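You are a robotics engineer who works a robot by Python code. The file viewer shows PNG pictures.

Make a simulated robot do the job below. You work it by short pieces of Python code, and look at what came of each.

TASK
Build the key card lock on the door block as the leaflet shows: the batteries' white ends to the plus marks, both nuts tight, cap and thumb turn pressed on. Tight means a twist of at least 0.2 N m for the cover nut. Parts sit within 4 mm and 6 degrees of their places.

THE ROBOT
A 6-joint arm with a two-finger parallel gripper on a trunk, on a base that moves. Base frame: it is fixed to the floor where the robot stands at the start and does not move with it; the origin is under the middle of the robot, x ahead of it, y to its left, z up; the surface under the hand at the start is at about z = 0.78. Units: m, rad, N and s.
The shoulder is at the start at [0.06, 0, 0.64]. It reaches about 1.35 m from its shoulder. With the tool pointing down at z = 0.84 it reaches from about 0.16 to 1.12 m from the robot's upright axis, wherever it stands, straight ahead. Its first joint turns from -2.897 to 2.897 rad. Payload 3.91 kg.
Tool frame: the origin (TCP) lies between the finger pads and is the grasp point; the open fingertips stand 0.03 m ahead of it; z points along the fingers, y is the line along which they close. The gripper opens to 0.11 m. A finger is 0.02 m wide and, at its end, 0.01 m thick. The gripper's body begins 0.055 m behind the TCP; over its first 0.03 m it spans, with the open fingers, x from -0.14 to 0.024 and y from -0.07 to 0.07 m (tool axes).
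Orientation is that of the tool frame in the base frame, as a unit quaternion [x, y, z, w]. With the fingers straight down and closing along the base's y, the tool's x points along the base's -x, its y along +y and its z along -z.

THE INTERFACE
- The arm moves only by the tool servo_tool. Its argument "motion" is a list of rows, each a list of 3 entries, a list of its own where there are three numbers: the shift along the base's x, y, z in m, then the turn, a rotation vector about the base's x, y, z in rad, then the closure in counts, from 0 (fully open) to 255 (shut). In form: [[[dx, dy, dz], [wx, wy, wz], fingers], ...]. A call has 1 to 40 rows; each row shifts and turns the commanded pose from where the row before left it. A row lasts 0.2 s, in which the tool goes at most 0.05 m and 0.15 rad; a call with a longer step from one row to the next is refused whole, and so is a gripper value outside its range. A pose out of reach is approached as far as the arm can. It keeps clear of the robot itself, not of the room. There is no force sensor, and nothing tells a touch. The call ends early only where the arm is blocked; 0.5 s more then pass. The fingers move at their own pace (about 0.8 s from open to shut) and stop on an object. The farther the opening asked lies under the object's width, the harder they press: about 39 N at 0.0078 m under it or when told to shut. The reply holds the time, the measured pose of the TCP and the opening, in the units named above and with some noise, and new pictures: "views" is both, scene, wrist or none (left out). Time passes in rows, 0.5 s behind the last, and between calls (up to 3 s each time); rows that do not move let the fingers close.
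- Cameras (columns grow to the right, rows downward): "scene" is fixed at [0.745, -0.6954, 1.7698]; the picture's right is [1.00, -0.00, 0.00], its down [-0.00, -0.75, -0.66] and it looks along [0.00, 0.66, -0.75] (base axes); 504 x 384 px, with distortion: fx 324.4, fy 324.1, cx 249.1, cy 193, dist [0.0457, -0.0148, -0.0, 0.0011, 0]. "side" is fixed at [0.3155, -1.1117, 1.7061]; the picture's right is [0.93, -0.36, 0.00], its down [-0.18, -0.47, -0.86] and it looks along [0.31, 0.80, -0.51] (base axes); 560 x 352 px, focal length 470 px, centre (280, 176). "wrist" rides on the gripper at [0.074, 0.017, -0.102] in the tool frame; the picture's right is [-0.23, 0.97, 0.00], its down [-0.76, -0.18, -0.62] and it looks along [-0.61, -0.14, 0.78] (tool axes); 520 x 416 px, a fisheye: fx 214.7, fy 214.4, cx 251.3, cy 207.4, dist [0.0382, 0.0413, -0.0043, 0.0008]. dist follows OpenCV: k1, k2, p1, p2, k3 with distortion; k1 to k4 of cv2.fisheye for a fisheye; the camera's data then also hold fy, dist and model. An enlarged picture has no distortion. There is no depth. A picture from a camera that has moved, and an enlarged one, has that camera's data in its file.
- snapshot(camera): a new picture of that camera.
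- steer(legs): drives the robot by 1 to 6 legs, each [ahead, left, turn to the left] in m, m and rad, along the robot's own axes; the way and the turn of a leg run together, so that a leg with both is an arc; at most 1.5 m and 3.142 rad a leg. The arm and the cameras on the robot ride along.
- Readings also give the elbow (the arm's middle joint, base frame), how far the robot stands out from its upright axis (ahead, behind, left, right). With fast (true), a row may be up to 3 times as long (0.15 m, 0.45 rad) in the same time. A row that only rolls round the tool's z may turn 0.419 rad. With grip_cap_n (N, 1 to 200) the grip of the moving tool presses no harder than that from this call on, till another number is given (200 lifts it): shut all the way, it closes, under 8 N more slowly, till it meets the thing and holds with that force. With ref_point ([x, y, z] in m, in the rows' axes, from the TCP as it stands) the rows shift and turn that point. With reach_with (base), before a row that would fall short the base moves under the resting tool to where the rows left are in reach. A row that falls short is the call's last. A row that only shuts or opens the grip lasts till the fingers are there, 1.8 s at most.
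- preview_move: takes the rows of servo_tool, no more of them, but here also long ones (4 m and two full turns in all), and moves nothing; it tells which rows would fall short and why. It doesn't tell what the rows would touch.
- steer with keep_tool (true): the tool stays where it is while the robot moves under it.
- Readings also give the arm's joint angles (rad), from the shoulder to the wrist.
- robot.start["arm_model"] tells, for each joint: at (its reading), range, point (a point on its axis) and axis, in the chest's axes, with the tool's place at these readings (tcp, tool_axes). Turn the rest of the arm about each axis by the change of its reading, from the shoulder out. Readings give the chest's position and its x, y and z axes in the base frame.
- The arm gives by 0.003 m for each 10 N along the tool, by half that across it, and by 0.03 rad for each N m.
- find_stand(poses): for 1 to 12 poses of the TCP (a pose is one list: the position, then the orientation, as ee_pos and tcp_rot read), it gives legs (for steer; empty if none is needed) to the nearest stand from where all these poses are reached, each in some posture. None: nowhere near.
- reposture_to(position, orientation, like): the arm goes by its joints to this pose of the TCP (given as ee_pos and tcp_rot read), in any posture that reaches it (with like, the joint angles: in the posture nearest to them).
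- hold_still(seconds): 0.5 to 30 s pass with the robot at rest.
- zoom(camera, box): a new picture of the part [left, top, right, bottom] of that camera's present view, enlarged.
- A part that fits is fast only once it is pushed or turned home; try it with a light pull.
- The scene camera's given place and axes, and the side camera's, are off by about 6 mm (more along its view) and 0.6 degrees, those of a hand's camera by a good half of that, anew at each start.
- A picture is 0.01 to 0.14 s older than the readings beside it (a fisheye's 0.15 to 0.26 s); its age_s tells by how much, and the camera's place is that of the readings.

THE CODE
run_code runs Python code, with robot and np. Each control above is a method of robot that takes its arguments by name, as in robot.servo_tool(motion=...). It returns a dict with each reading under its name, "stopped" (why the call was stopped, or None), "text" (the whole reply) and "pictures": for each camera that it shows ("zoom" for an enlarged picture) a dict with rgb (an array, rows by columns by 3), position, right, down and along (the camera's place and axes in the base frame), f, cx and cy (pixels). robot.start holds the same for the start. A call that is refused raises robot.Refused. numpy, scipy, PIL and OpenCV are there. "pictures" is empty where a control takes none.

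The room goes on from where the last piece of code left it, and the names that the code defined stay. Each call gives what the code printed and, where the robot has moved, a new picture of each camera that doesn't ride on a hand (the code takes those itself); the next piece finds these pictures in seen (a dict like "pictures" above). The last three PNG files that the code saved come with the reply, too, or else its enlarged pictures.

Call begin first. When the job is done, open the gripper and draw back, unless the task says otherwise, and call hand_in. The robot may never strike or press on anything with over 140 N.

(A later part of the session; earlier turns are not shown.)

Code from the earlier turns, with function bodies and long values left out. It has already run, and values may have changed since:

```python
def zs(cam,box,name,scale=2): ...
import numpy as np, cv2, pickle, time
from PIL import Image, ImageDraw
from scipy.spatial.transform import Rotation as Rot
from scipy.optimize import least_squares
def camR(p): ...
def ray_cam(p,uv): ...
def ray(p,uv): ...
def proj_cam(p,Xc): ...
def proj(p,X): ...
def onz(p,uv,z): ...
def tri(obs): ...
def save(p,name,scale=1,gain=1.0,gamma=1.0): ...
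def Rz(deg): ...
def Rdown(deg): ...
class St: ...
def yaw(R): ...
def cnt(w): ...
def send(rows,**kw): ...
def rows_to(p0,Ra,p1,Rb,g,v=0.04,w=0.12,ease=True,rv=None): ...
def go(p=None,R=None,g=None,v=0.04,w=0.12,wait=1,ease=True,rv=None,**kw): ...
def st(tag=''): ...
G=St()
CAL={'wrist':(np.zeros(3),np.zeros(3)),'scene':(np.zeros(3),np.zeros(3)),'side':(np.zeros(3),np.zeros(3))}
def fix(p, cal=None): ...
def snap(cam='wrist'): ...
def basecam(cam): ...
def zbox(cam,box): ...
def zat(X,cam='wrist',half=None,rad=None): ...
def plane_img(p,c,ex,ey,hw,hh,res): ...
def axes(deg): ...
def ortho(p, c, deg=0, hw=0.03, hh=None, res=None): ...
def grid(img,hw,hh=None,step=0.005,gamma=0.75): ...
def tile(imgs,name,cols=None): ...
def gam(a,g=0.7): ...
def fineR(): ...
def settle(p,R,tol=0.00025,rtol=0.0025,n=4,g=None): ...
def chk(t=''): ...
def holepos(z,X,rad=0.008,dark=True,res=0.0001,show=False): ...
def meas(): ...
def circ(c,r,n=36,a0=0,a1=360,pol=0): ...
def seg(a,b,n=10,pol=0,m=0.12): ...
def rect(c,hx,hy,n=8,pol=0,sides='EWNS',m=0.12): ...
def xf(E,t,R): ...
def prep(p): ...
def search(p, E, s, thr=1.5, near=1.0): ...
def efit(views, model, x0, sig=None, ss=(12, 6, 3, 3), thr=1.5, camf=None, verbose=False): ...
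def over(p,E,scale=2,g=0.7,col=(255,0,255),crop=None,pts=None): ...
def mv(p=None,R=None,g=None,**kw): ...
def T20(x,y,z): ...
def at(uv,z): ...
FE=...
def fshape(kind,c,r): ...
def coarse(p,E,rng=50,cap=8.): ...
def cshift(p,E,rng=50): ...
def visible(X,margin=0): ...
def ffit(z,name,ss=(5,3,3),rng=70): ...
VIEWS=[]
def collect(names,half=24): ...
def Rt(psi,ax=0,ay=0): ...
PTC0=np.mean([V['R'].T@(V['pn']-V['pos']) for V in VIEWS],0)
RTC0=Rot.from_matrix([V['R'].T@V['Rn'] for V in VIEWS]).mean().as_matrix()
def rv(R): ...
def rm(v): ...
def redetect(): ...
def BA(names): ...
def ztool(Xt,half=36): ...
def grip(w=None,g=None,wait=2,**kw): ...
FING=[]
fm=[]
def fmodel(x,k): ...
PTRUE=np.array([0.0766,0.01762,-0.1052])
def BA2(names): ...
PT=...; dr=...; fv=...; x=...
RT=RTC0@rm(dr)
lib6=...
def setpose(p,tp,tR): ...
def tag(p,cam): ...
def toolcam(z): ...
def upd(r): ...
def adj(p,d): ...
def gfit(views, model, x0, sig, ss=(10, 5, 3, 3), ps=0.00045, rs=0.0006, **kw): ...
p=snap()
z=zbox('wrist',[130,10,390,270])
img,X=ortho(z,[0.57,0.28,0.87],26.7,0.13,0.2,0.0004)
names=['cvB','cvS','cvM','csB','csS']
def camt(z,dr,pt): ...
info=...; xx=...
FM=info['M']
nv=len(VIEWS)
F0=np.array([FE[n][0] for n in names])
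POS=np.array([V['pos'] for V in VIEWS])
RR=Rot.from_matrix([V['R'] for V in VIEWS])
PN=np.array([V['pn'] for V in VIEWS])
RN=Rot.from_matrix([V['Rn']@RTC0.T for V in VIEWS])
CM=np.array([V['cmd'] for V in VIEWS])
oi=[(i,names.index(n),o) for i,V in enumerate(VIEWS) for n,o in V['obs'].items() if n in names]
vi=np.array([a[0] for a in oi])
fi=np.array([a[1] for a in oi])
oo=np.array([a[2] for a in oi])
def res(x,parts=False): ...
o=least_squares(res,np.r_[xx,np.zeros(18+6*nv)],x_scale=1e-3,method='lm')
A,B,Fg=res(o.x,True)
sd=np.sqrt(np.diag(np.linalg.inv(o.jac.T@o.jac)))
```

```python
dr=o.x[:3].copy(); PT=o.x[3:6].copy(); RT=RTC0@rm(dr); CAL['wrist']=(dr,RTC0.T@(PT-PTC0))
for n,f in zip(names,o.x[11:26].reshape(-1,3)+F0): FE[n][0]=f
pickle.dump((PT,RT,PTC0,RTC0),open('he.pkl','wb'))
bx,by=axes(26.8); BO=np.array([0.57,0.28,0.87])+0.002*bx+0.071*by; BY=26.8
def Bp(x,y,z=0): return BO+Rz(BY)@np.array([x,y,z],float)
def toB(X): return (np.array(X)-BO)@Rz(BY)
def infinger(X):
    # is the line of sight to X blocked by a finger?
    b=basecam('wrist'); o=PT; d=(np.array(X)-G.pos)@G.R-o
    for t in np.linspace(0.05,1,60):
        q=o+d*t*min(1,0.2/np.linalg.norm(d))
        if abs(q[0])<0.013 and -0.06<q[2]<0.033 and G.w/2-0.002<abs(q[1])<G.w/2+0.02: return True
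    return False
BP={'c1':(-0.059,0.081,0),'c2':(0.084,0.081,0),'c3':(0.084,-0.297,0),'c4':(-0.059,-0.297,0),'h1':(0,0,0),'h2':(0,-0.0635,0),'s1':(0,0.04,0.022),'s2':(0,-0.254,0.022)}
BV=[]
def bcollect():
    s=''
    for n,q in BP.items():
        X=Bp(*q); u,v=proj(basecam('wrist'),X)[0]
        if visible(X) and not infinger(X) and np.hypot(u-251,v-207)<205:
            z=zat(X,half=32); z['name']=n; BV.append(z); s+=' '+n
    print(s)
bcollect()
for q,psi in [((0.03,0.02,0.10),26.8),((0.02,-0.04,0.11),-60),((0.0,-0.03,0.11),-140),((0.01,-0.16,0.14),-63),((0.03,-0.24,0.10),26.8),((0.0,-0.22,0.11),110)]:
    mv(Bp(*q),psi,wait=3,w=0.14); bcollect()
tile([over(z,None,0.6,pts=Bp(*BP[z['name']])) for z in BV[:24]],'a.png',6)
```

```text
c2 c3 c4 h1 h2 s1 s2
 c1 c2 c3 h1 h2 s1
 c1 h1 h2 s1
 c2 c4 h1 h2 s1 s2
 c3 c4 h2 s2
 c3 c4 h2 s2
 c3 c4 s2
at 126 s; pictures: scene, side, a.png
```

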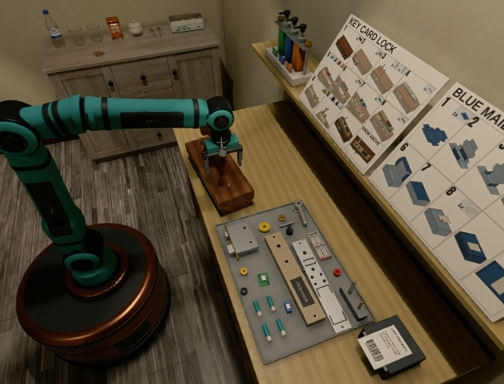

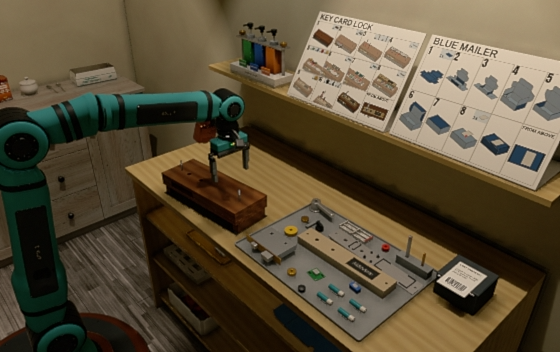

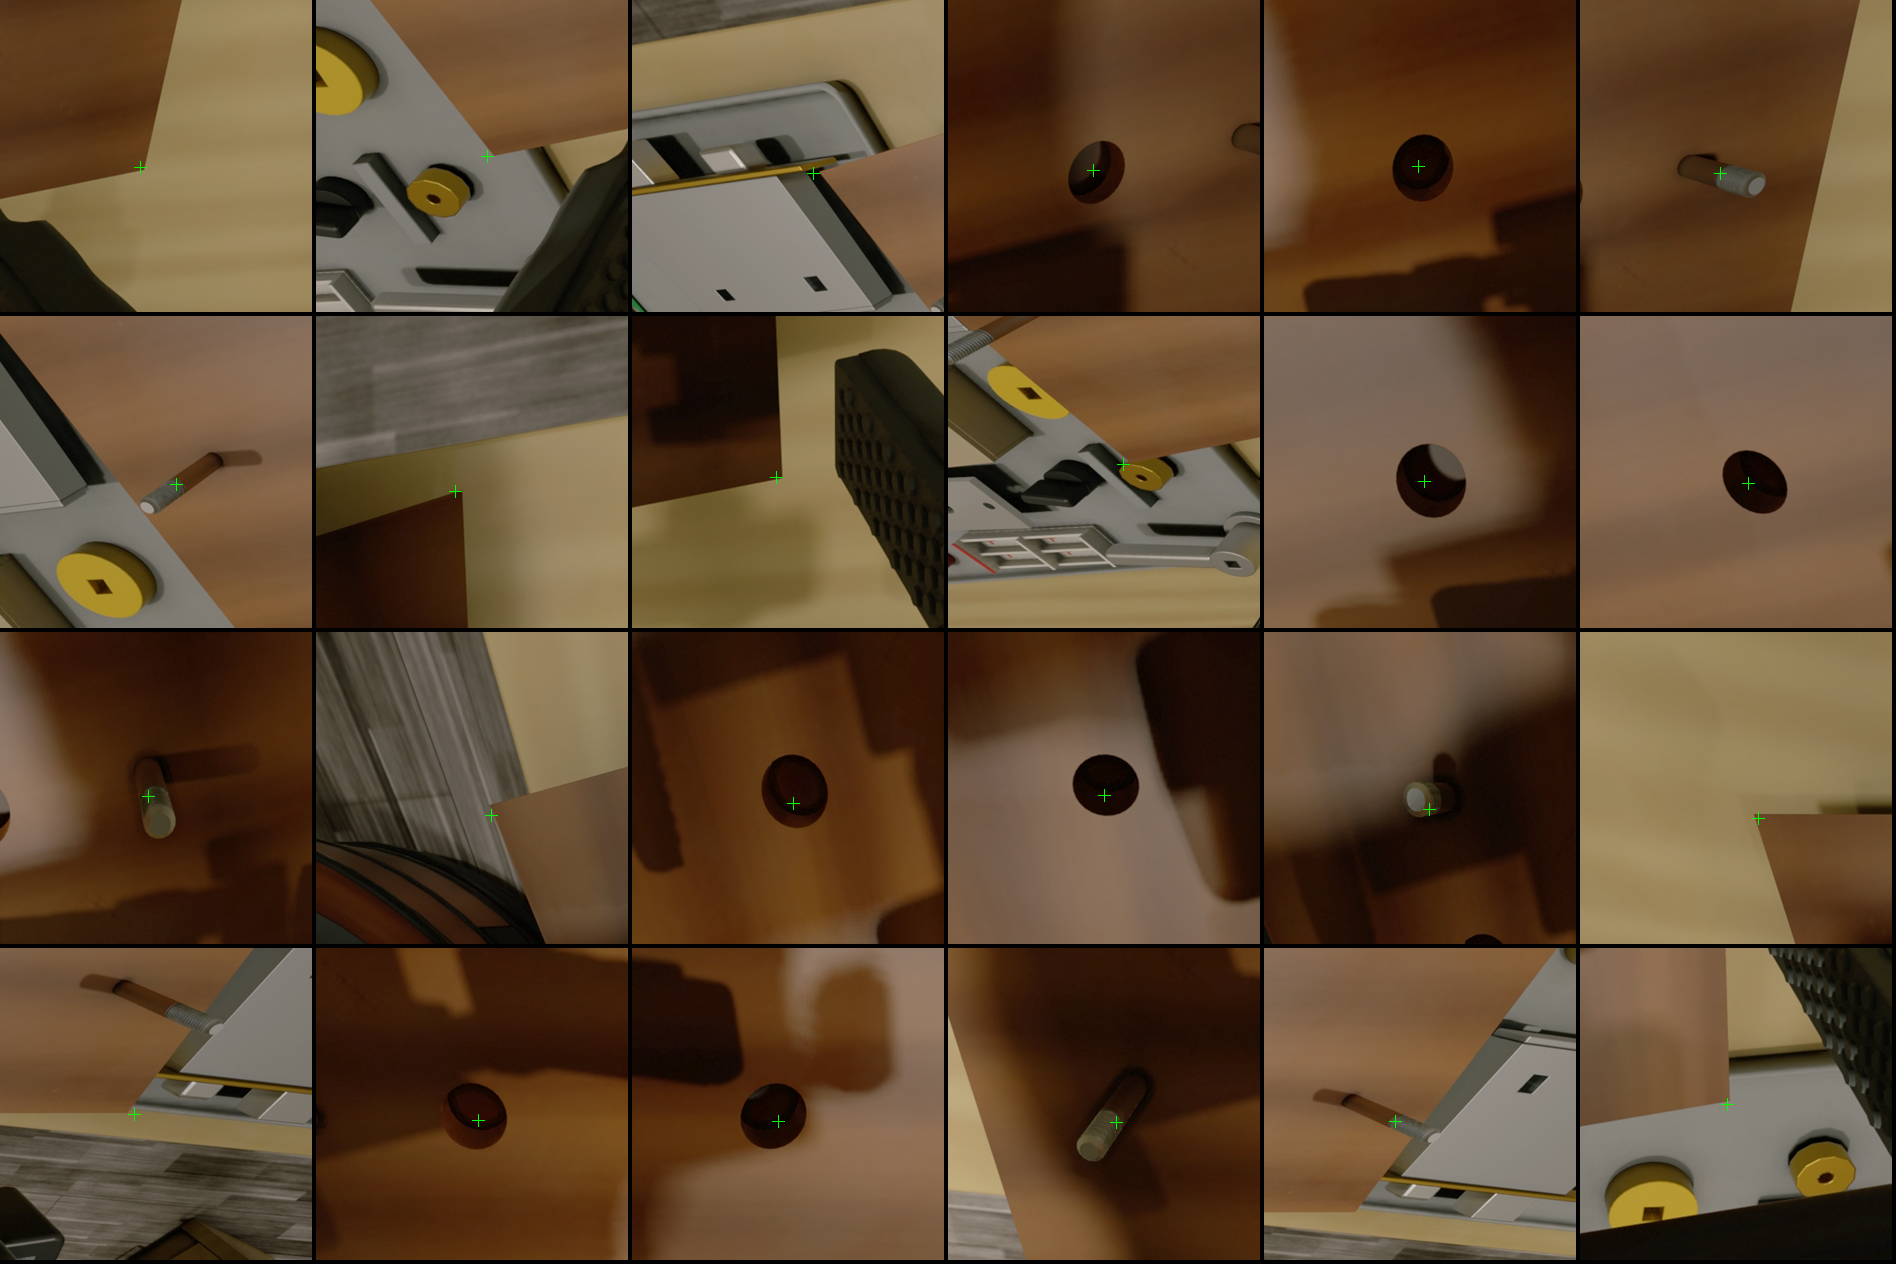

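```python
lib7=r'''
def cylsil(campos,c,r,z0,z1,n=8,axis=np.array([0,0,1.])):
    c=np.array(c,float); v=np.array(campos)-c; v=v-axis*(v@axis); D=np.linalg.norm(v); v/=D; s=np.cross(axis,v); ca=min(r/D,0.99); sa=np.sqrt(1-ca*ca)
    return np.vstack([seg(c+r*(ca*v+k*sa*s)+axis*z0,c+r*(ca*v+k*sa*s)+axis*z1,n,m=0.03) for k in(1,-1)])
'''
open('lib7.py','w').write(lib7); exec(lib7)
for n in ('h1','h2'):
    ob=[]
    for z in BV:
        if z['name']==n:
            c=Bp(*BP[n]); E=circ(c,0.0076,pol=1); ob.append((z,proj(z,c)[0]+coarse(z,E,45)))
    print(n,tri(ob)); 
    if n=='h1': H1=tri(ob)[0]
    else: H2=tri(ob)[0]
d=H1-H2; print(np.linalg.norm(d),np.degrees(np.arctan2(d[1],d[0]))-90)
# x: origin(3), yaw, xn, xf, yl, yr, rh, y2, ys1, ys2, xs1, xs2, rs, hs, x2, rtop
def bmodel(x,k,views=BV):
    z=views[k]; n=z['name']; o=x[:3]; R=Rz(x[3]); xn,xfar,yl,yr,rh,y2,ys1,ys2,xs1,xs2,rs,hs,x2,rt=x[4:18]
    L=0.025
    if n[0]=='c':
        cx,cy,sx,sy={'c1':(xn,yl,1,-1),'c2':(xfar,yl,-1,-1),'c3':(xfar,yr,-1,1),'c4':(xn,yr,1,1)}[n]
        return xf(np.vstack([seg([cx,cy,0],[cx+sx*L,cy,0],10,m=0.08),seg([cx,cy,0],[cx,cy+sy*L,0],10,m=0.08)]),o,R)
    if n[0]=='h': return xf(circ([0,0,0] if n=='h1' else [x2,y2,0],rh,32,pol=1),o,R)
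    c=o+R@([xs1,ys1,0] if n=='s1' else [xs2,ys2,0])
    return np.vstack([cylsil(z['position'],c,rs,0.003,0.022,8),circ(c+[0,0,hs],rt,14)])
x0=np.r_[H1,26.8,-0.060,0.085,0.082,-0.297,0.0076,-np.linalg.norm(d),0.040,-0.256,0,0,0.003,0.0425,0,0.002]
V1=[z for z in BV if z['name'][0]!='s']
xb,info=gfit(V1,lambda x,k:bmodel(x,k,V1),x0,[.002]*3+[0.5]+[.003]*4+[.001,.002]+[0]*6+[0.001,0],ss=(20,10,5,3,3),verbose=True)
print(xb,info['sd']*1000); print(info['d']*1000)
gd={g:d for g,d in zip(sorted({v['gid'] for v in V1}),info['d'])}
BV2=[adj(z,gd[z['gid']]) for z in BV]
SV=[z for z in BV2 if z['name'][0]=='s']
tile([over(z,bmodel(xb,k,SV),0.8,.6) for k,z in enumerate(SV)],'a.png',4)
```

```text
h1 (array([0.5397, 0.3459, 0.868 ]), [0.37, 0.33, 0.77, 0.36])
h2 (array([0.5688, 0.2889, 0.8677]), [0.12, 0.43, 0.63, 0.62, 0.31, 1.03])
0.06401789850210404 27.054734370186168
fit inl 596/616/620 med 0.13 px
[ 0.5398  0.3458  0.8679 26.6975 -0.06    0.085   0.082  -0.298   0.008  -0.064   0.04   -0.256   0.      0.      0.003   0.0425  0.0001  0.002 ] [ 0.1808  0.2037  0.3418 15.2843  0.09    0.1213  0.1195  0.3955  0.0141  0.0914  0.      0.      0.      0.      0.      0.      0.0293  0.    ]
[[-0.3242 -0.0524  0.0832 -0.9193 -0.2233 -0.2851]
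 [-0.15    0.4106  0.1877 -0.9091 -0.2874  0.1308]
 [ 0.4848 -0.4238  0.2222  0.0123 -0.0228 -0.3456]
 [ 0.6392  0.0946  0.5793 -0.4798 -0.2353 -1.0734]
 [ 0.0684 -0.1573 -0.4991 -0.017   0.1093  0.5652]
 [-1.0071 -0.0774  0.3281 -0.1391  0.2296  1.0115]
 [ 0.2805  0.2089 -0.8921  0.1008  0.0563  0.2479]]
at 126 s; pictures: a.png
```

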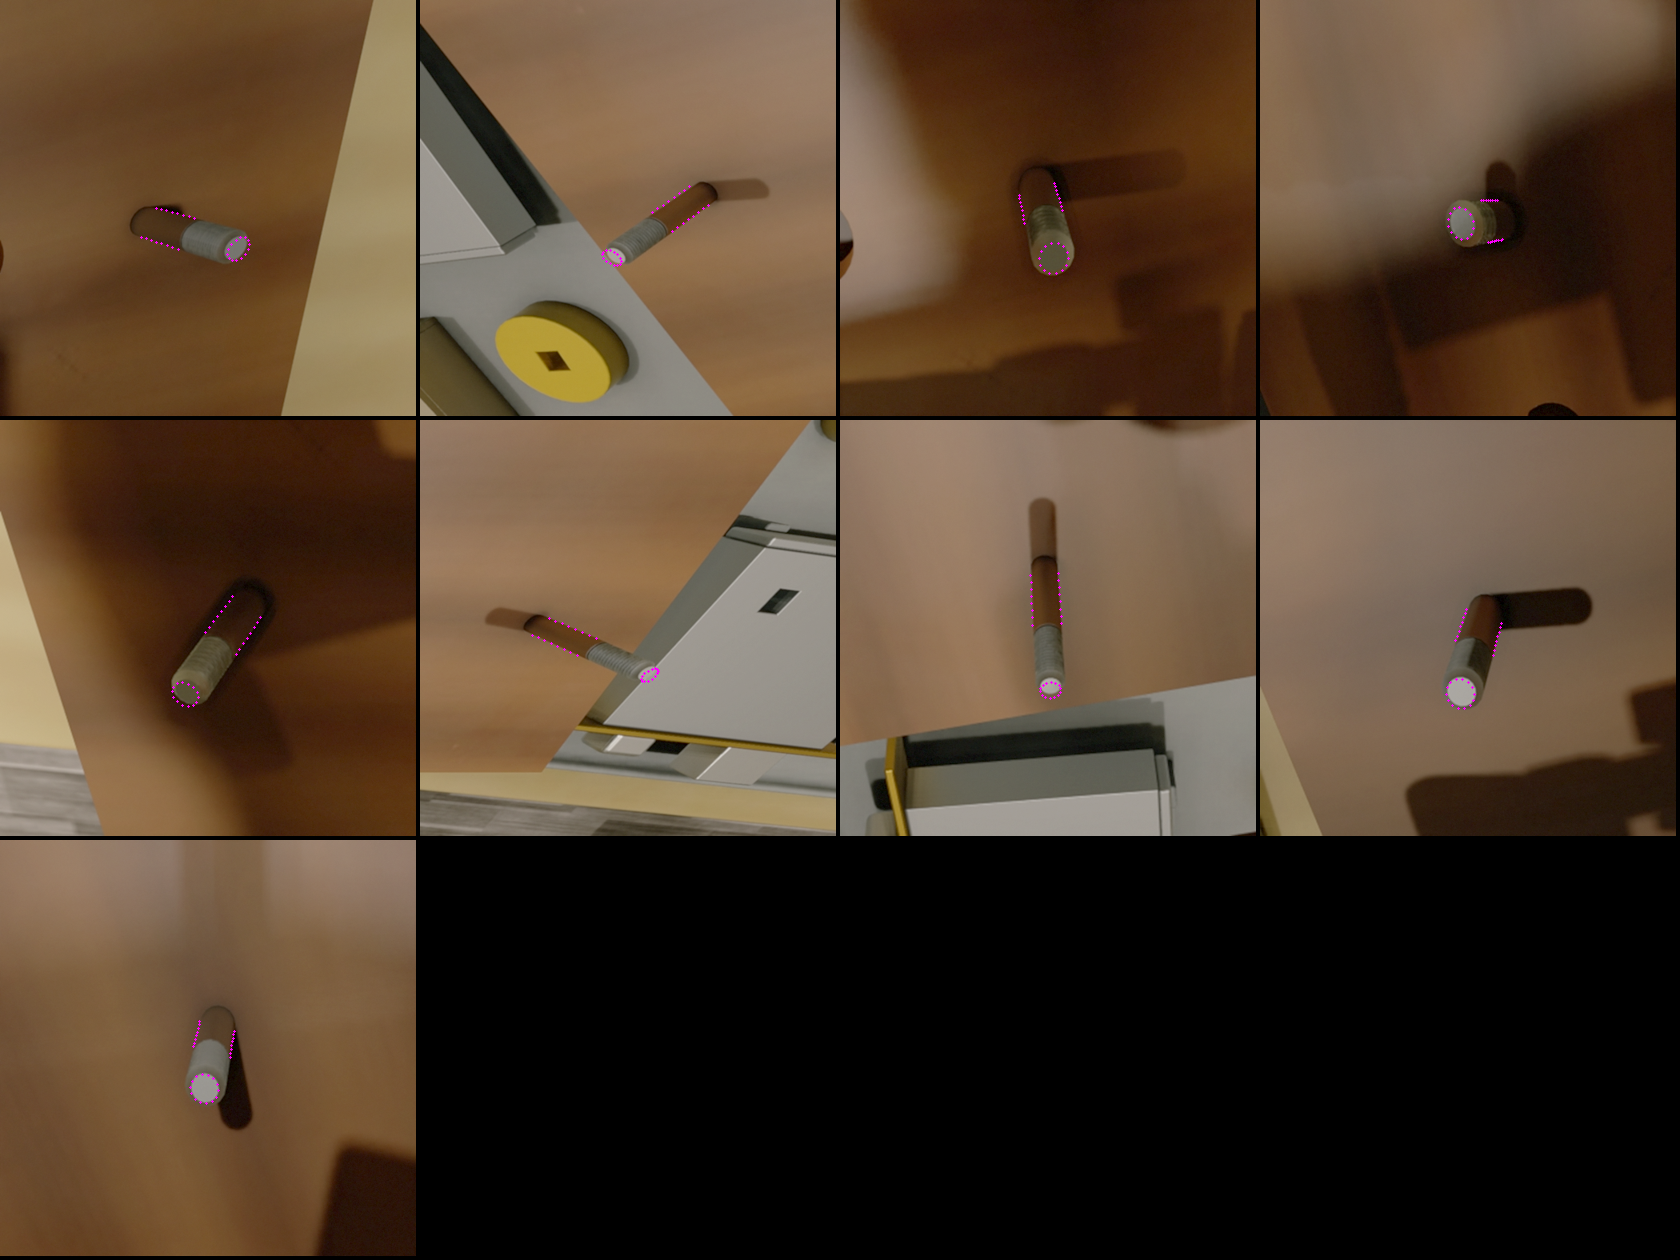

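```python
xs,info=efit(SV,lambda x,k:bmodel(x,k,SV),xb,[0]*10+[.001]*6+[0,0.0005],ss=(5,3,3),verbose=True); print(xs[10:]*1000)
BO=xb[:3].copy(); BY=xb[3]; bx,by=axes(BY)
mv(Bp(-0.05,-0.12,0.14),26.7,w=0.14)
R=Rt(BY,0,-35); print(R[:,2])
p=Bp(-0.14,-0.03,0.04); pv=robot.preview_move(motion=[[list(p-G.tp),list(rv(R@G.tR.T)),0]]); print(pv['text'])
mv(Bp(-0.14,-0.03,0.10),R); mv(p,R,wait=3); st()
w0=snap(); save(w0,'a.png',2,gamma=.7)
PK=[zat(Bp(-0.06,y,-0.022),half=36) for y in (0.03,-0.035,-0.09)]
tile([gam(z['rgb'],.5) for z in PK[::-1]],'b.png')
```

```text
fit inl 237/260/270 med 0.35 px
[  40.0288 -256.0081   -0.0307    0.0301    2.9544   41.0961    0.0897    1.9923]
[ 0.5124  0.2577 -0.8192]
every row is in reach
 pos [0.4279 0.2557 0.9058] err mm [-1.  -0.4  0.2] yaw 26.79 roterr mrad [2. 4. 3.] w 0.1095 q7 0.30
at 133 s; pictures: scene, side, a.png, b.png
```

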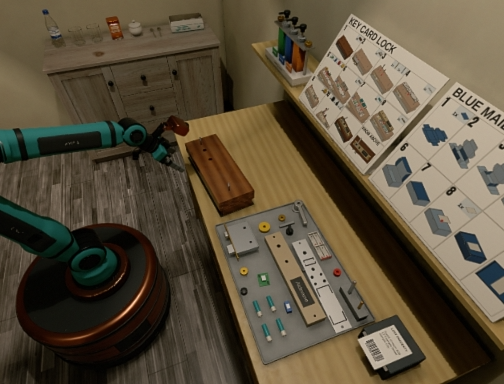

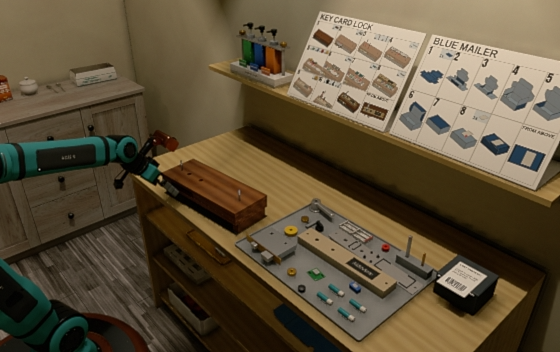

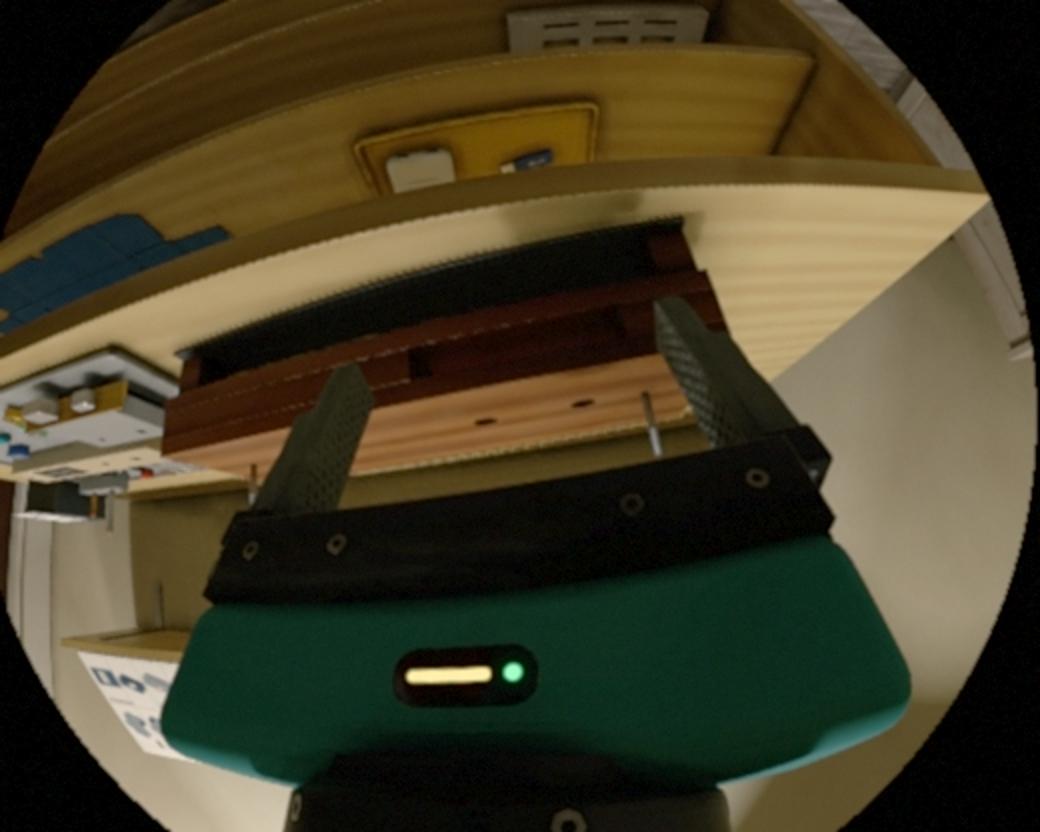

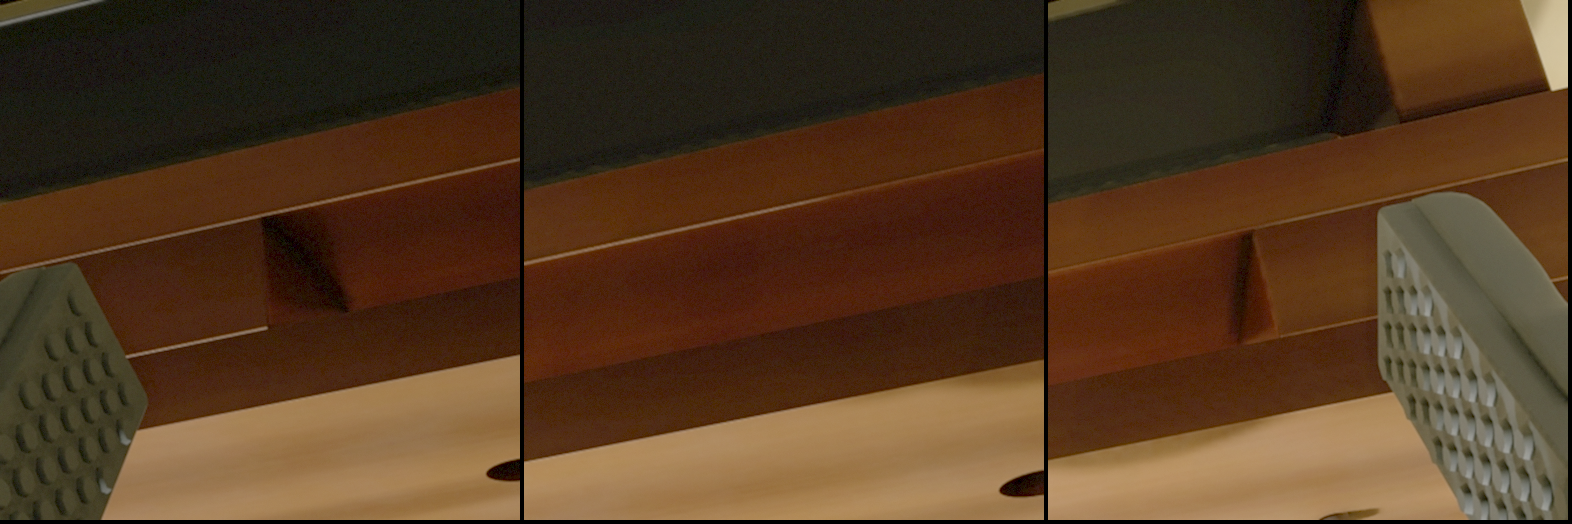

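```python
UZ=np.array([0,0,1.])
def bedges(parts='NFLR12ST',cam=None,n=40):
    E=[]
    if 'N' in parts: E.append(seg([-.06,.082,0],[-.06,-.298,0],n,m=0.01))
    if 'F' in parts: E.append(seg([.085,.082,0],[.085,-.298,0],n,m=0.01))
    if 'L' in parts: E.append(seg([-.06,.082,0],[.085,.082,0],n//2,m=0.02))
    if 'R' in parts: E.append(seg([-.06,-.298,0],[.085,-.298,0],n//2,m=0.02))
    if '1' in parts: E.append(circ([0,0,0],0.008,24,pol=1))
    if '2' in parts: E.append(circ([0,-0.064,0],0.008,24,pol=1))
    E=[xf(np.vstack(E),BO,BY)] if E else []
    if 'S' in parts: E.append(cylsil(cam,Bp(0,0.04),0.00295,0.003,0.037,10))
    if 'T' in parts: E.append(cylsil(cam,Bp(0,-0.256),0.00295,0.003,0.037,10))
    return np.vstack(E)
ex_=[zat(Bp(0,0.04,0.01),half=25),zat(Bp(0,-0.064,0),half=25),zat(Bp(0,0,0),half=25)]
vs=PK+ex_
_,info=gfit(vs,lambda x,k:bedges('N12S',vs[k]['position'],120),[0.],[1.],verbose=True); print(info['d']*1000)
PK=info['views'][:3]
ims=[]
for z,y in zip(PK,(0.03,-0.035,-0.09)):
    img,X=plane_img(z,Bp(-0.06,y,-0.022),-by,-UZ,0.02,0.03,0.00008); ims.append(grid(np.clip(img*2.5,0,255),0.02,0.03,step=0.002,gamma=0.7))
tile(ims,'a.png')
# fixed cameras
FX={}
for cam in('scene','side'):
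    FX[cam]=[zat(X,cam,half=40) for X in (Bp(0,0.02),Bp(0,-0.24),T20(0.02,-0.02,0.815),T20(0.10,-0.12,0.815))]
def tedges():
    return np.vstack([fshape(FE[n][1],FE[n][0],FE[n][2]) for n in names])
ims=[]
for cam in FX:
    for z in FX[cam]: ims.append(over(z,np.vstack([bedges(cam=z['position']),tedges()]),0.85,.6))
tile(ims,'b.png',4)
```

```text
fit inl 189/203/1128 med 0.22 px
[[ 0.1901  0.304  -0.1646 -0.8022  0.2124  0.3222]]
at 133 s; pictures: a.png, b.png
```

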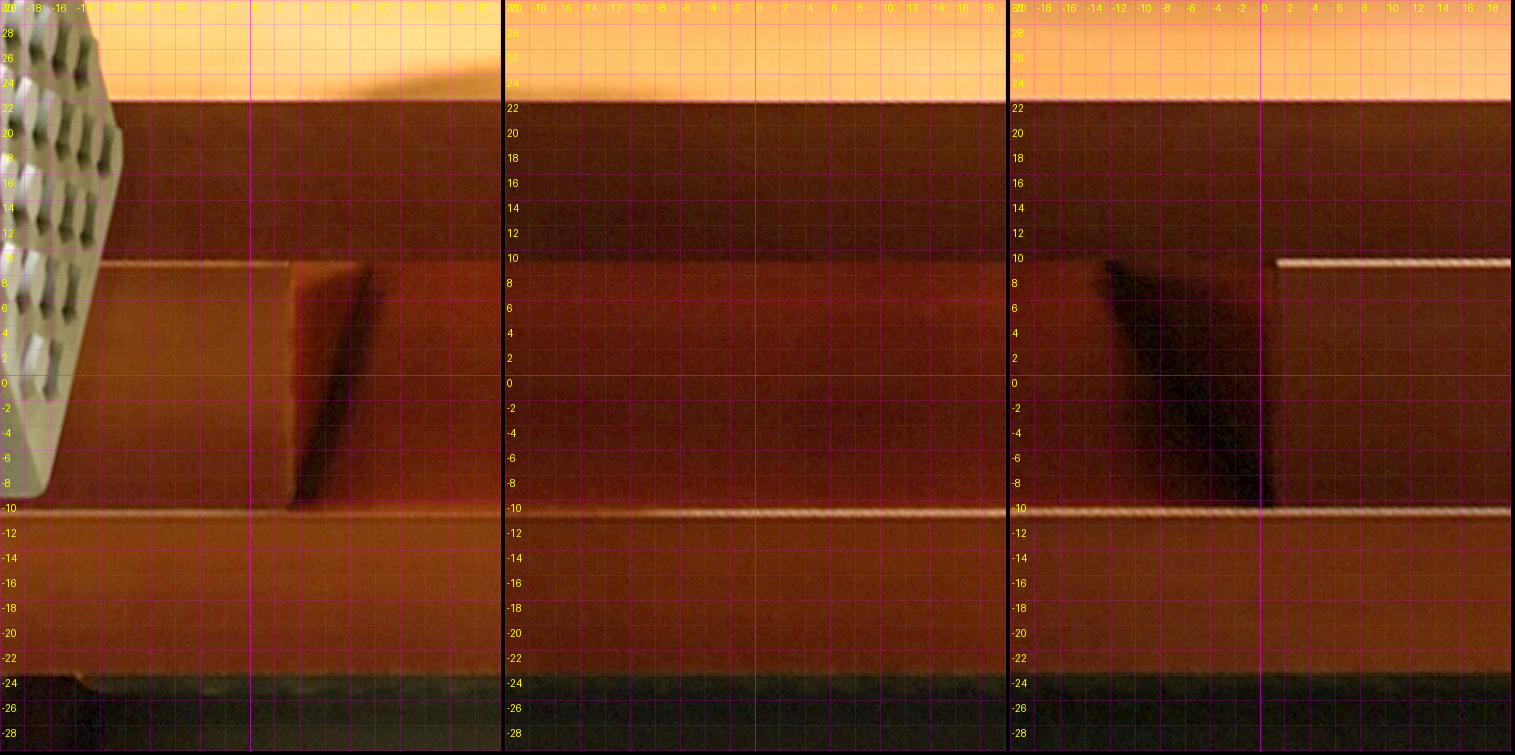

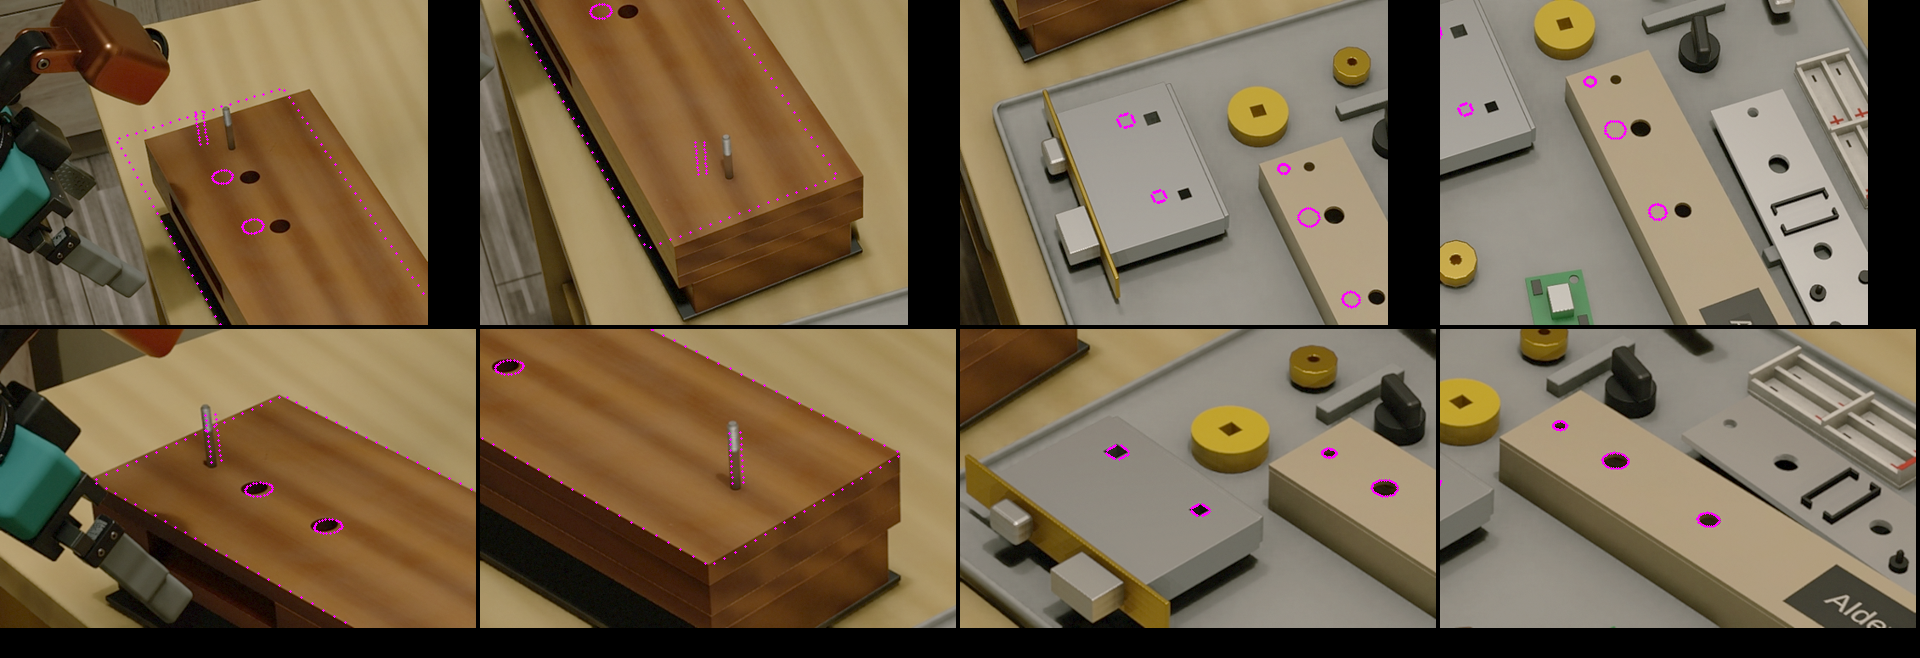

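```python
for cam in FX:
    vs=FX[cam]; mod=lambda x,k: bedges(cam=vs[k]['position'],n=80) if k<2 else tedges()
    d=coarse(vs[2],tedges(),45); f=vs[2]['f']; r0=np.array([d[1]/f,-d[0]/f,0])
    x,info=efit(vs,mod,np.r_[r0,0,0,0],[.01]*3+[.008]*3,ss=(8,5,3,2),camf=lambda x,k,p:fix(p,(x[:3],x[3:])),verbose=True)
    print(cam,np.degrees(x[:3]),x[3:]*1000,info['sd']*1000); CAL[cam]=(x[:3].copy(),x[3:].copy())
mv(Bp(-0.14,-0.03,0.12),R); mv(Bp(-0.05,-0.2,0.13),BY)
CV=[]
cs=(FE['csB'][0]+FE['csS'][0])/2; d=FE['csB'][0]-FE['csS'][0]; CY=np.degrees(np.arctan2(d[1],d[0]))-90; print(CY,np.linalg.norm(d))
def Cp(x,y,z=0): return cs+Rz(CY)@np.array([x,y,z],float)
def ccollect():
    for q in [(-0.065,0.05,-0.01),(-0.07,-0.035,-0.01),(0.005,0.045,-0.005),(0.005,-0.045,-0.005)]:
        X=Cp(*q)
        if visible(X): CV.append(zat(X,half=40))
mv(Cp(-0.03,0,0.15),Rt(CY),wait=3); ccollect()
mv(Cp(-0.13,-0.01,0.11),Rt(CY,0,-25),wait=3); ccollect()
mv(Cp(-0.03,-0.08,0.13),Rt(CY+90,0,-15),wait=3); ccollect()
tile([over(z,None,0.9,.7) for z in CV],'a.png',4)
img,X=ortho(CV[0],Cp(-0.065,0.05,0),CY,0.04); im2,X=ortho(CV[1],Cp(-0.065,-0.035,0),CY,0.05); tile([grid(img,0.04),grid(im2,0.05)],'b.png')
```

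```text
fit inl 695/698/976 med 0.18 px
scene [ 0.04   -0.6848 -0.0898] [-3.413   1.7133 -5.4538] [0.985  1.0169 0.6713 1.2563 1.2119 0.5548]
fit inl 563/576/976 med 0.19 px
side [ 0.2642  0.1435 -0.0679] [-2.9639  8.2724  8.4791] [0.6695 0.6298 0.3142 0.9574 1.0358 0.6709]
20.359827787411774 0.06370682746868336
at 145 s; pictures: scene, side, a.png, b.png
```

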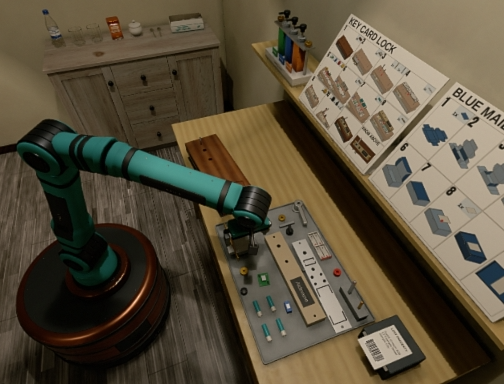

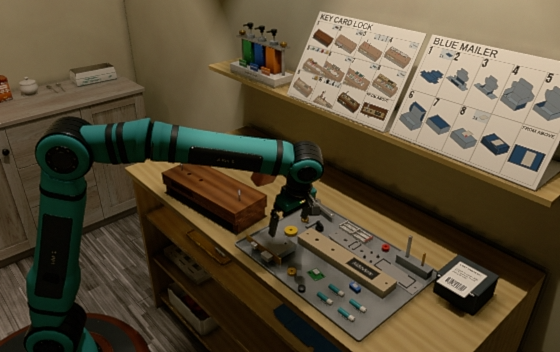

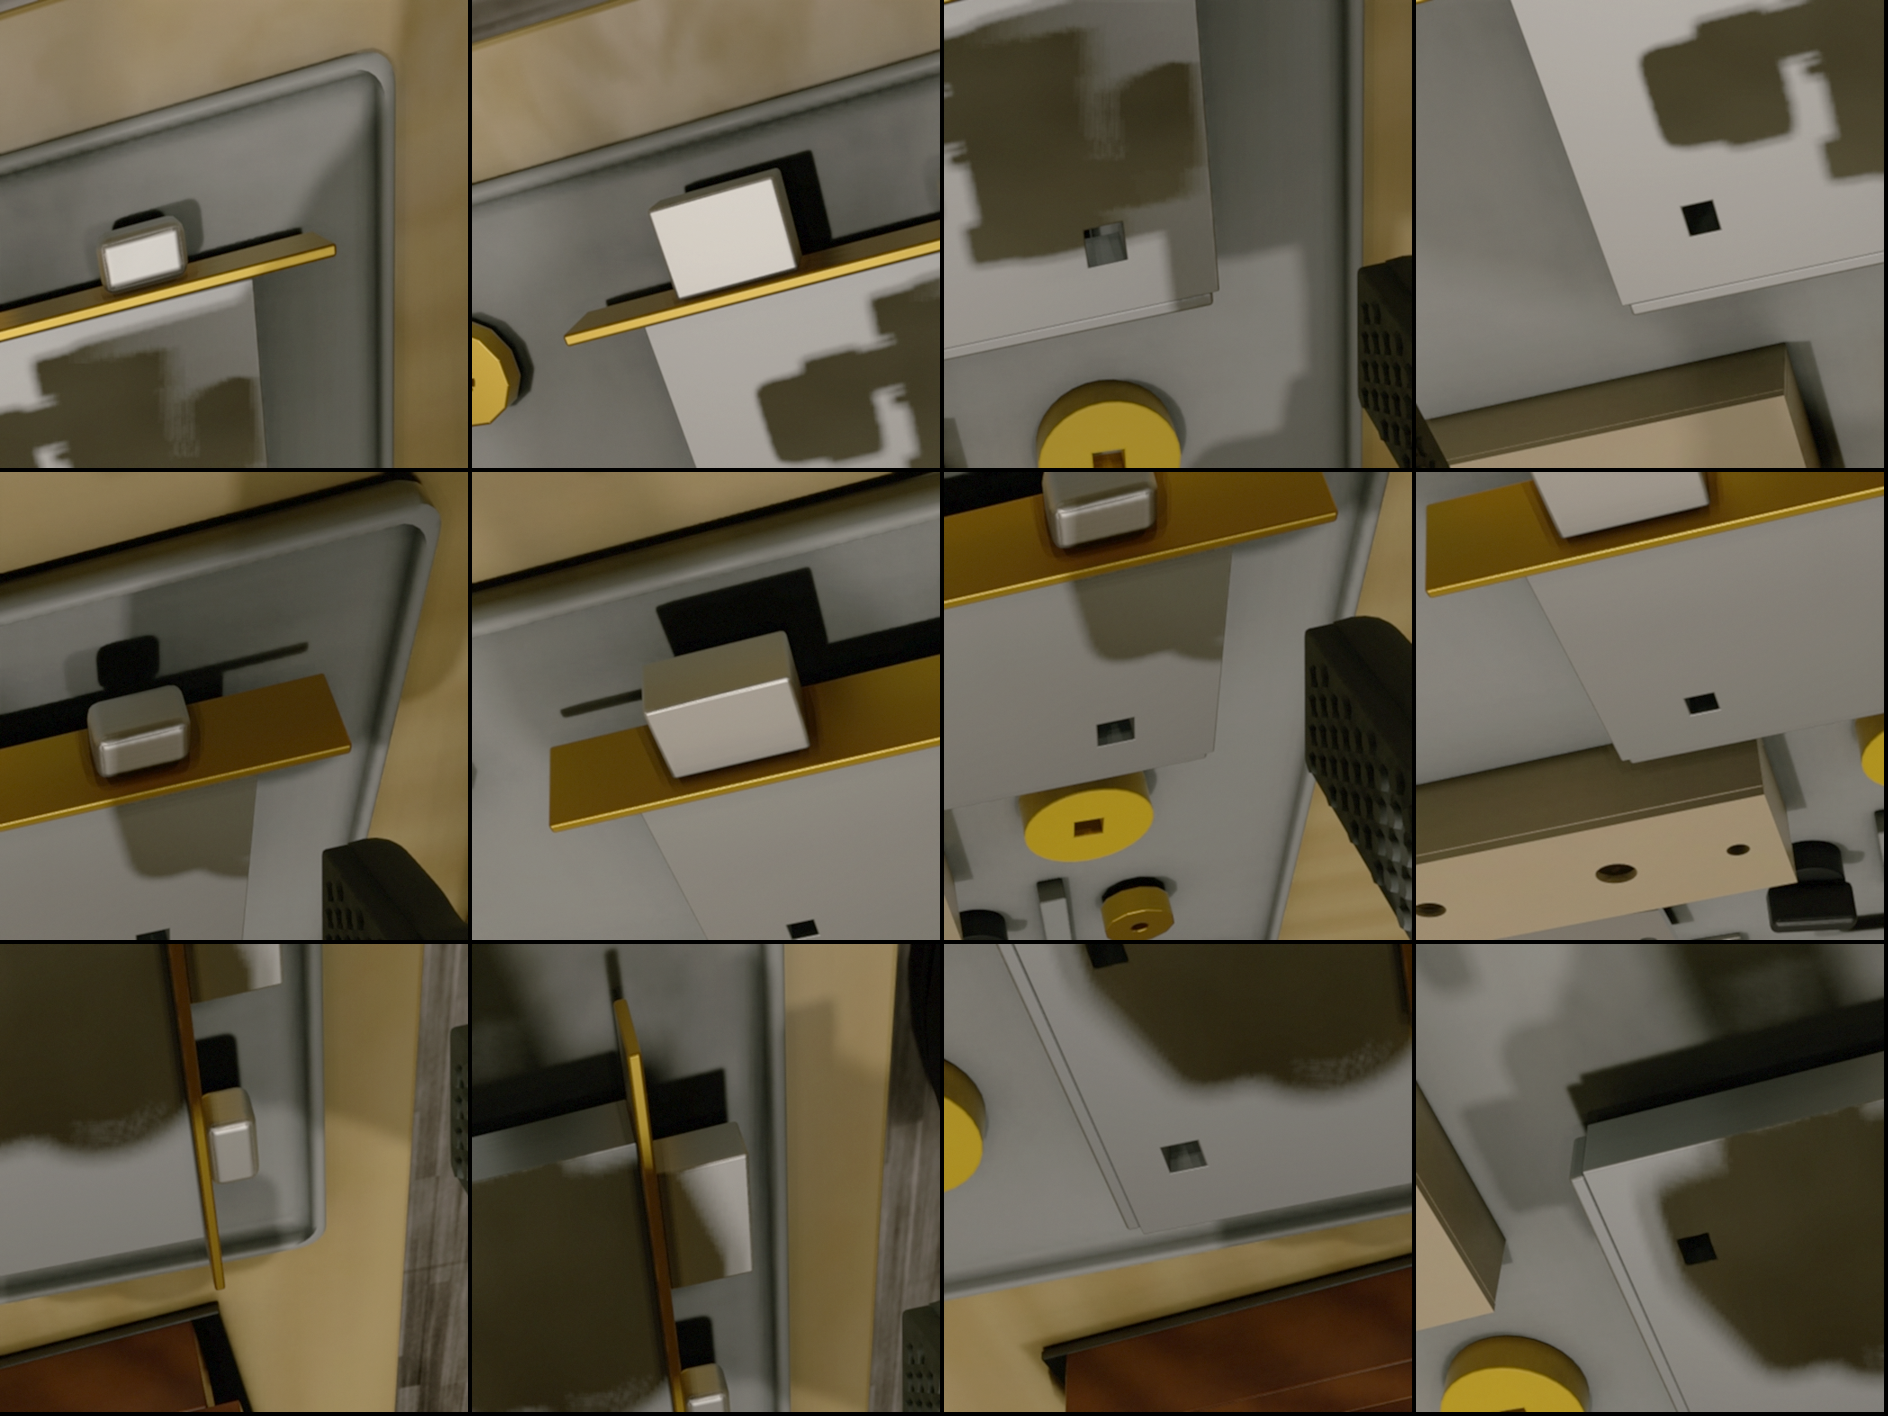

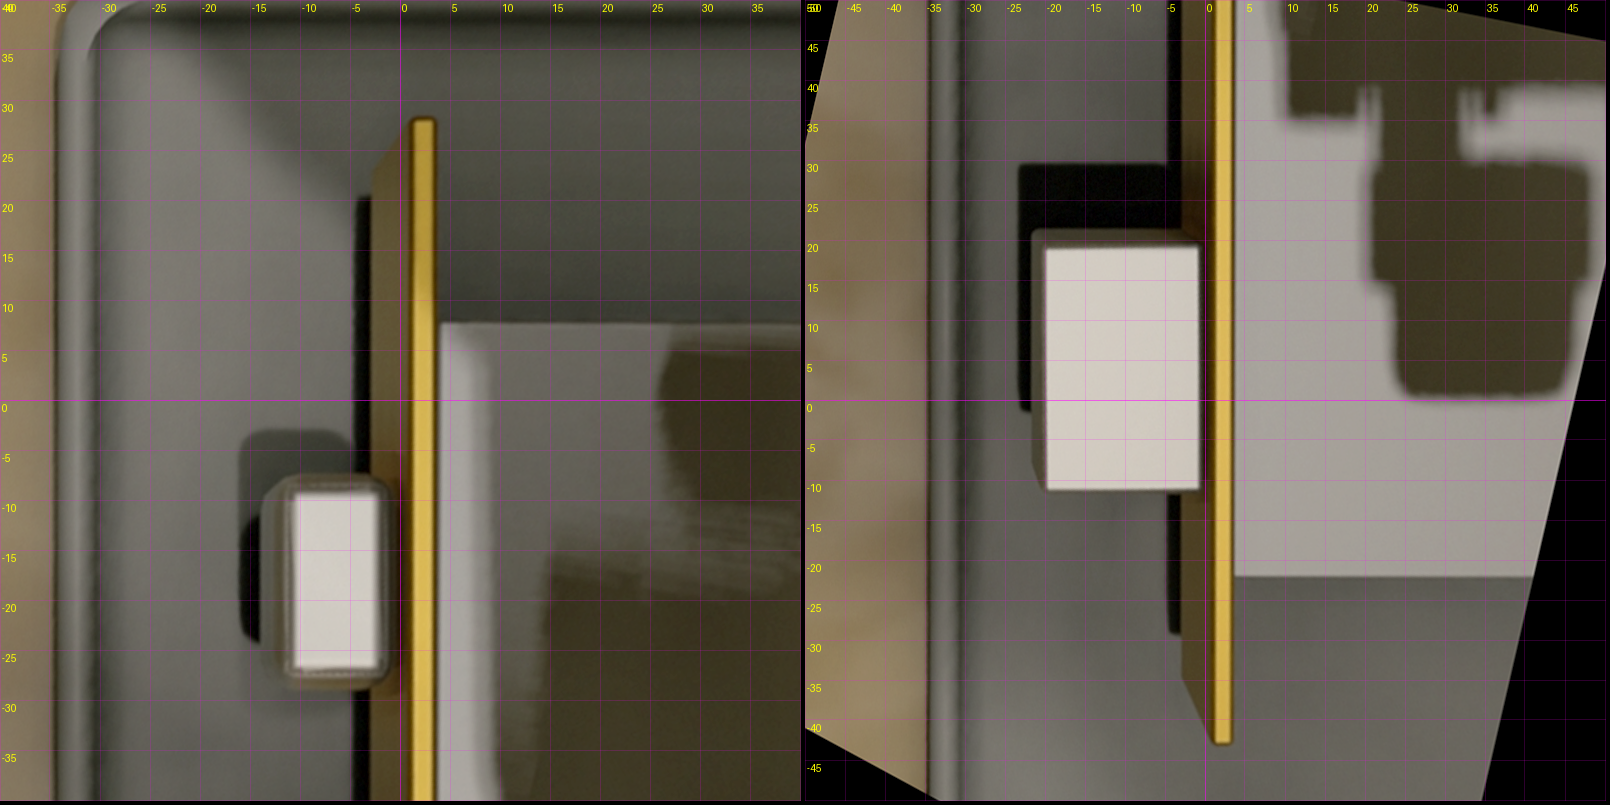

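```python
lib8=r'''
def box(lo,hi,cam,n=8,skip=(),m=0.1,step=None):
    # edges of an axis box that a camera at cam (box frame) can see ; visibility must be passed with fixed cam
    lo=np.array(lo,float);hi=np.array(hi,float);E=[]
    for ax in range(3):
        a,b=[i for i in range(3) if i!=ax]
        for sa in(0,1):
            for sb in(0,1):
                key=''.join(sorted(['xyz'[a].upper() if sa else 'xyz'[a],'xyz'[b].upper() if sb else 'xyz'[b]],key=str.lower))
                if any(all(ch in key for ch in s) for s in skip): continue
                if not((key_vis(cam,a,sa))or(key_vis(cam,b,sb))): continue
                p=np.zeros(3);q=np.zeros(3)
                p[ax]=lo[ax];q[ax]=hi[ax];p[a]=q[a]=(hi if sa else lo)[a];p[b]=q[b]=(hi if sb else lo)[b]
                E.append(seg(p,q,n[ax] if hasattr(n,'__len__') else n,m=m))
    return np.vstack(E) if E else np.zeros((0,7))
def key_vis(cam,a,s): return cam[a][s]
def facing(campos,lo,hi,mg=0.004): return [[campos[a]<lo[a]-mg,campos[a]>hi[a]+mg] for a in range(3)]
def hidden(campos,P,boxes,eps=0.0004):
    # which points are hidden behind any of the boxes
    H=np.zeros(len(P),bool); d=P-campos
    for lo,hi in boxes:
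        lo=np.array(lo)+eps; hi=np.array(hi)-eps
        with np.errstate(divide='ignore',invalid='ignore'):
            t1=(lo-campos)/d; t2=(hi-campos)/d
        tn=np.minimum(t1,t2).max(1); tf=np.maximum(t1,t2).min(1); H|=(tn<tf)&(tn<1)&(tf>0)
    return H
def fingerboxes(w): return [([-0.0115,w/2-0.001,-0.06],[0.0115,w/2+0.012,0.0315]),([-0.0115,-w/2-0.012,-0.06],[0.0115,-w/2+0.001,0.0315]),([-0.0125,w/2,-0.06],[0.0125,w/2+0.018,0.014]),([-0.0125,-w/2-0.018,-0.06],[0.0125,-w/2,0.014]),([-0.04,-0.075,-0.2],[0.026,0.075,-0.052]),([-0.14,-0.05,-0.16],[-0.07,0.05,-0.054])]
def nofinger(p,P):
    tp=p.get('tp',p['tcp']); R=p.get('tRe',p['tR'])
    return ~hidden((p['position']-tp)@R,(P-tp)@R,fingerboxes(p['w']))
def boxmodel(boxes,boxes0,camloc,n=8,skips=None,extra=None):
    E=[];E0=[]
    for i,((lo,hi),(lo0,hi0)) in enumerate(zip(boxes,boxes0)):
        f=facing(camloc,lo0,hi0); nn=[int(np.clip((hi0[a]-lo0[a])/0.003,3,n)) for a in range(3)]; sk=skips[i] if skips else ()
        E.append(box(lo,hi,f,nn,sk)); E0.append(box(lo0,hi0,f,nn,sk))
    if extra is not None: E.append(extra[0]); E0.append(extra[1])
    E=np.vstack(E);E0=np.vstack(E0)
    return E[~hidden(camloc,E0[:,:3],boxes0)]
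_search=search if 'nofinger' not in search.__code__.co_names else _search
def search(p,E,s,thr=1.5,near=1.0):
    m,n,ok=_search(p,E,s,thr,near); return m,n,ok&nofinger(p,E[:,:3])
'''
open('lib8.py','w').write(lib8); exec(lib8)
def cboxes(d):
    xb,hy,t,nl,ni,xf0,xf1,fy,fz,bx0,by0,by1,bz=d[:13]; zc=-t/2
    return [([xf1,-hy,-t],[xb,hy,0]),([xb,-hy+ni,-t+ni],[xb+nl,hy-ni,-ni]),([xf0,-fy,zc-fz],[xf1,fy,zc+fz]),([bx0,by0,zc-bz],[xf0,by1,zc+bz])]
def choles(d): return np.vstack([rect([0,0.032,0],d[13],d[13],5,1,m=.2),rect([0,-0.032,0],d[14],d[14],5,1,m=.2)])
cd0=np.array([18,57,16,3,1.5,-65.5,-62.5,76,13,-85.5,-47,-16,8,4.8,3.8])/1000
def cmodel(o,R,d,z,o0,R0_,d0=None):
    d0=cd0 if d0 is None else d0
    cl=(z['position']-o0)@R0_
    return xf(boxmodel(cboxes(d),cboxes(d0),cl,14,[('x',),('x',),(),('X',)],(choles(d),choles(d0))),o,R)
CV+= [fix(FX['side'][2]),fix(FX['scene'][2])]
for z in CV[-2:]: z['tcp']=np.array([0,0,3.])
for it,ss in enumerate([(12,8,5),(5,3,3)]):
    x,info=gfit(CV,lambda x,k:cmodel(x[:3],Rz(x[3]),x[4:],CV[k],cs,Rz(CY)),np.r_[cs,CY,cd0],[.0005]*3+[.3]+[.002]*13+[.0003]*2,ss=ss,verbose=True)
    print(x[:4],np.round(x[4:]*1000,2),np.round(info['sd'][4:]*1000,2)); cs=x[:3];CY=x[3];cd0=x[4:]
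tile([over(z,cmodel(cs,Rz(CY),cd0,z,cs,Rz(CY)),0.9,.7) for z in info['views']],'a.png',4)
```

```text
fit inl 1011/1263/3048 med 0.42 px
[ 0.7246 -0.0496  0.8176 20.2715] [ 20.44  57.63  18.51   1.01   1.34 -62.7  -60.34  77.66  12.05 -83.29 -47.49 -16.17   7.     4.76   3.78] [0.07 0.04 0.09 0.06 0.06 0.06 0.07 0.06 0.04 0.07 0.06 0.06 0.05 0.04 0.03]
fit inl 948/1205/2968 med 0.34 px
[ 0.7246 -0.0494  0.8173 20.2692] [ 20.68  57.77  18.27   0.56   1.51 -62.58 -60.24  77.63  12.09 -83.28 -47.57 -16.22   6.96   4.73   3.78] [0.06 0.04 0.09 0.07 0.08 0.07 0.07 0.06 0.05 0.07 0.06 0.07 0.05 0.05 0.03]
at 145 s; pictures: none, as the robot has not moved
```

```python
tile([over(z,cmodel(cs,Rz(CY),cd0,z,cs,Rz(CY)),1,.7) for z in [info['views'][i] for i in (1,2,5,9,11,12)]],'c1.png',3); print(info['d']*1000)
```

```text
[[-0.0625  0.5086  1.4045  0.2106 -0.1461  0.1488]
 [ 0.6272  0.3379  0.6097 -0.0883 -0.3782  0.299 ]
 [-1.1508  0.1538  0.3424  0.1949  0.4018 -0.285 ]]
at 145 s; pictures: c1.png
```

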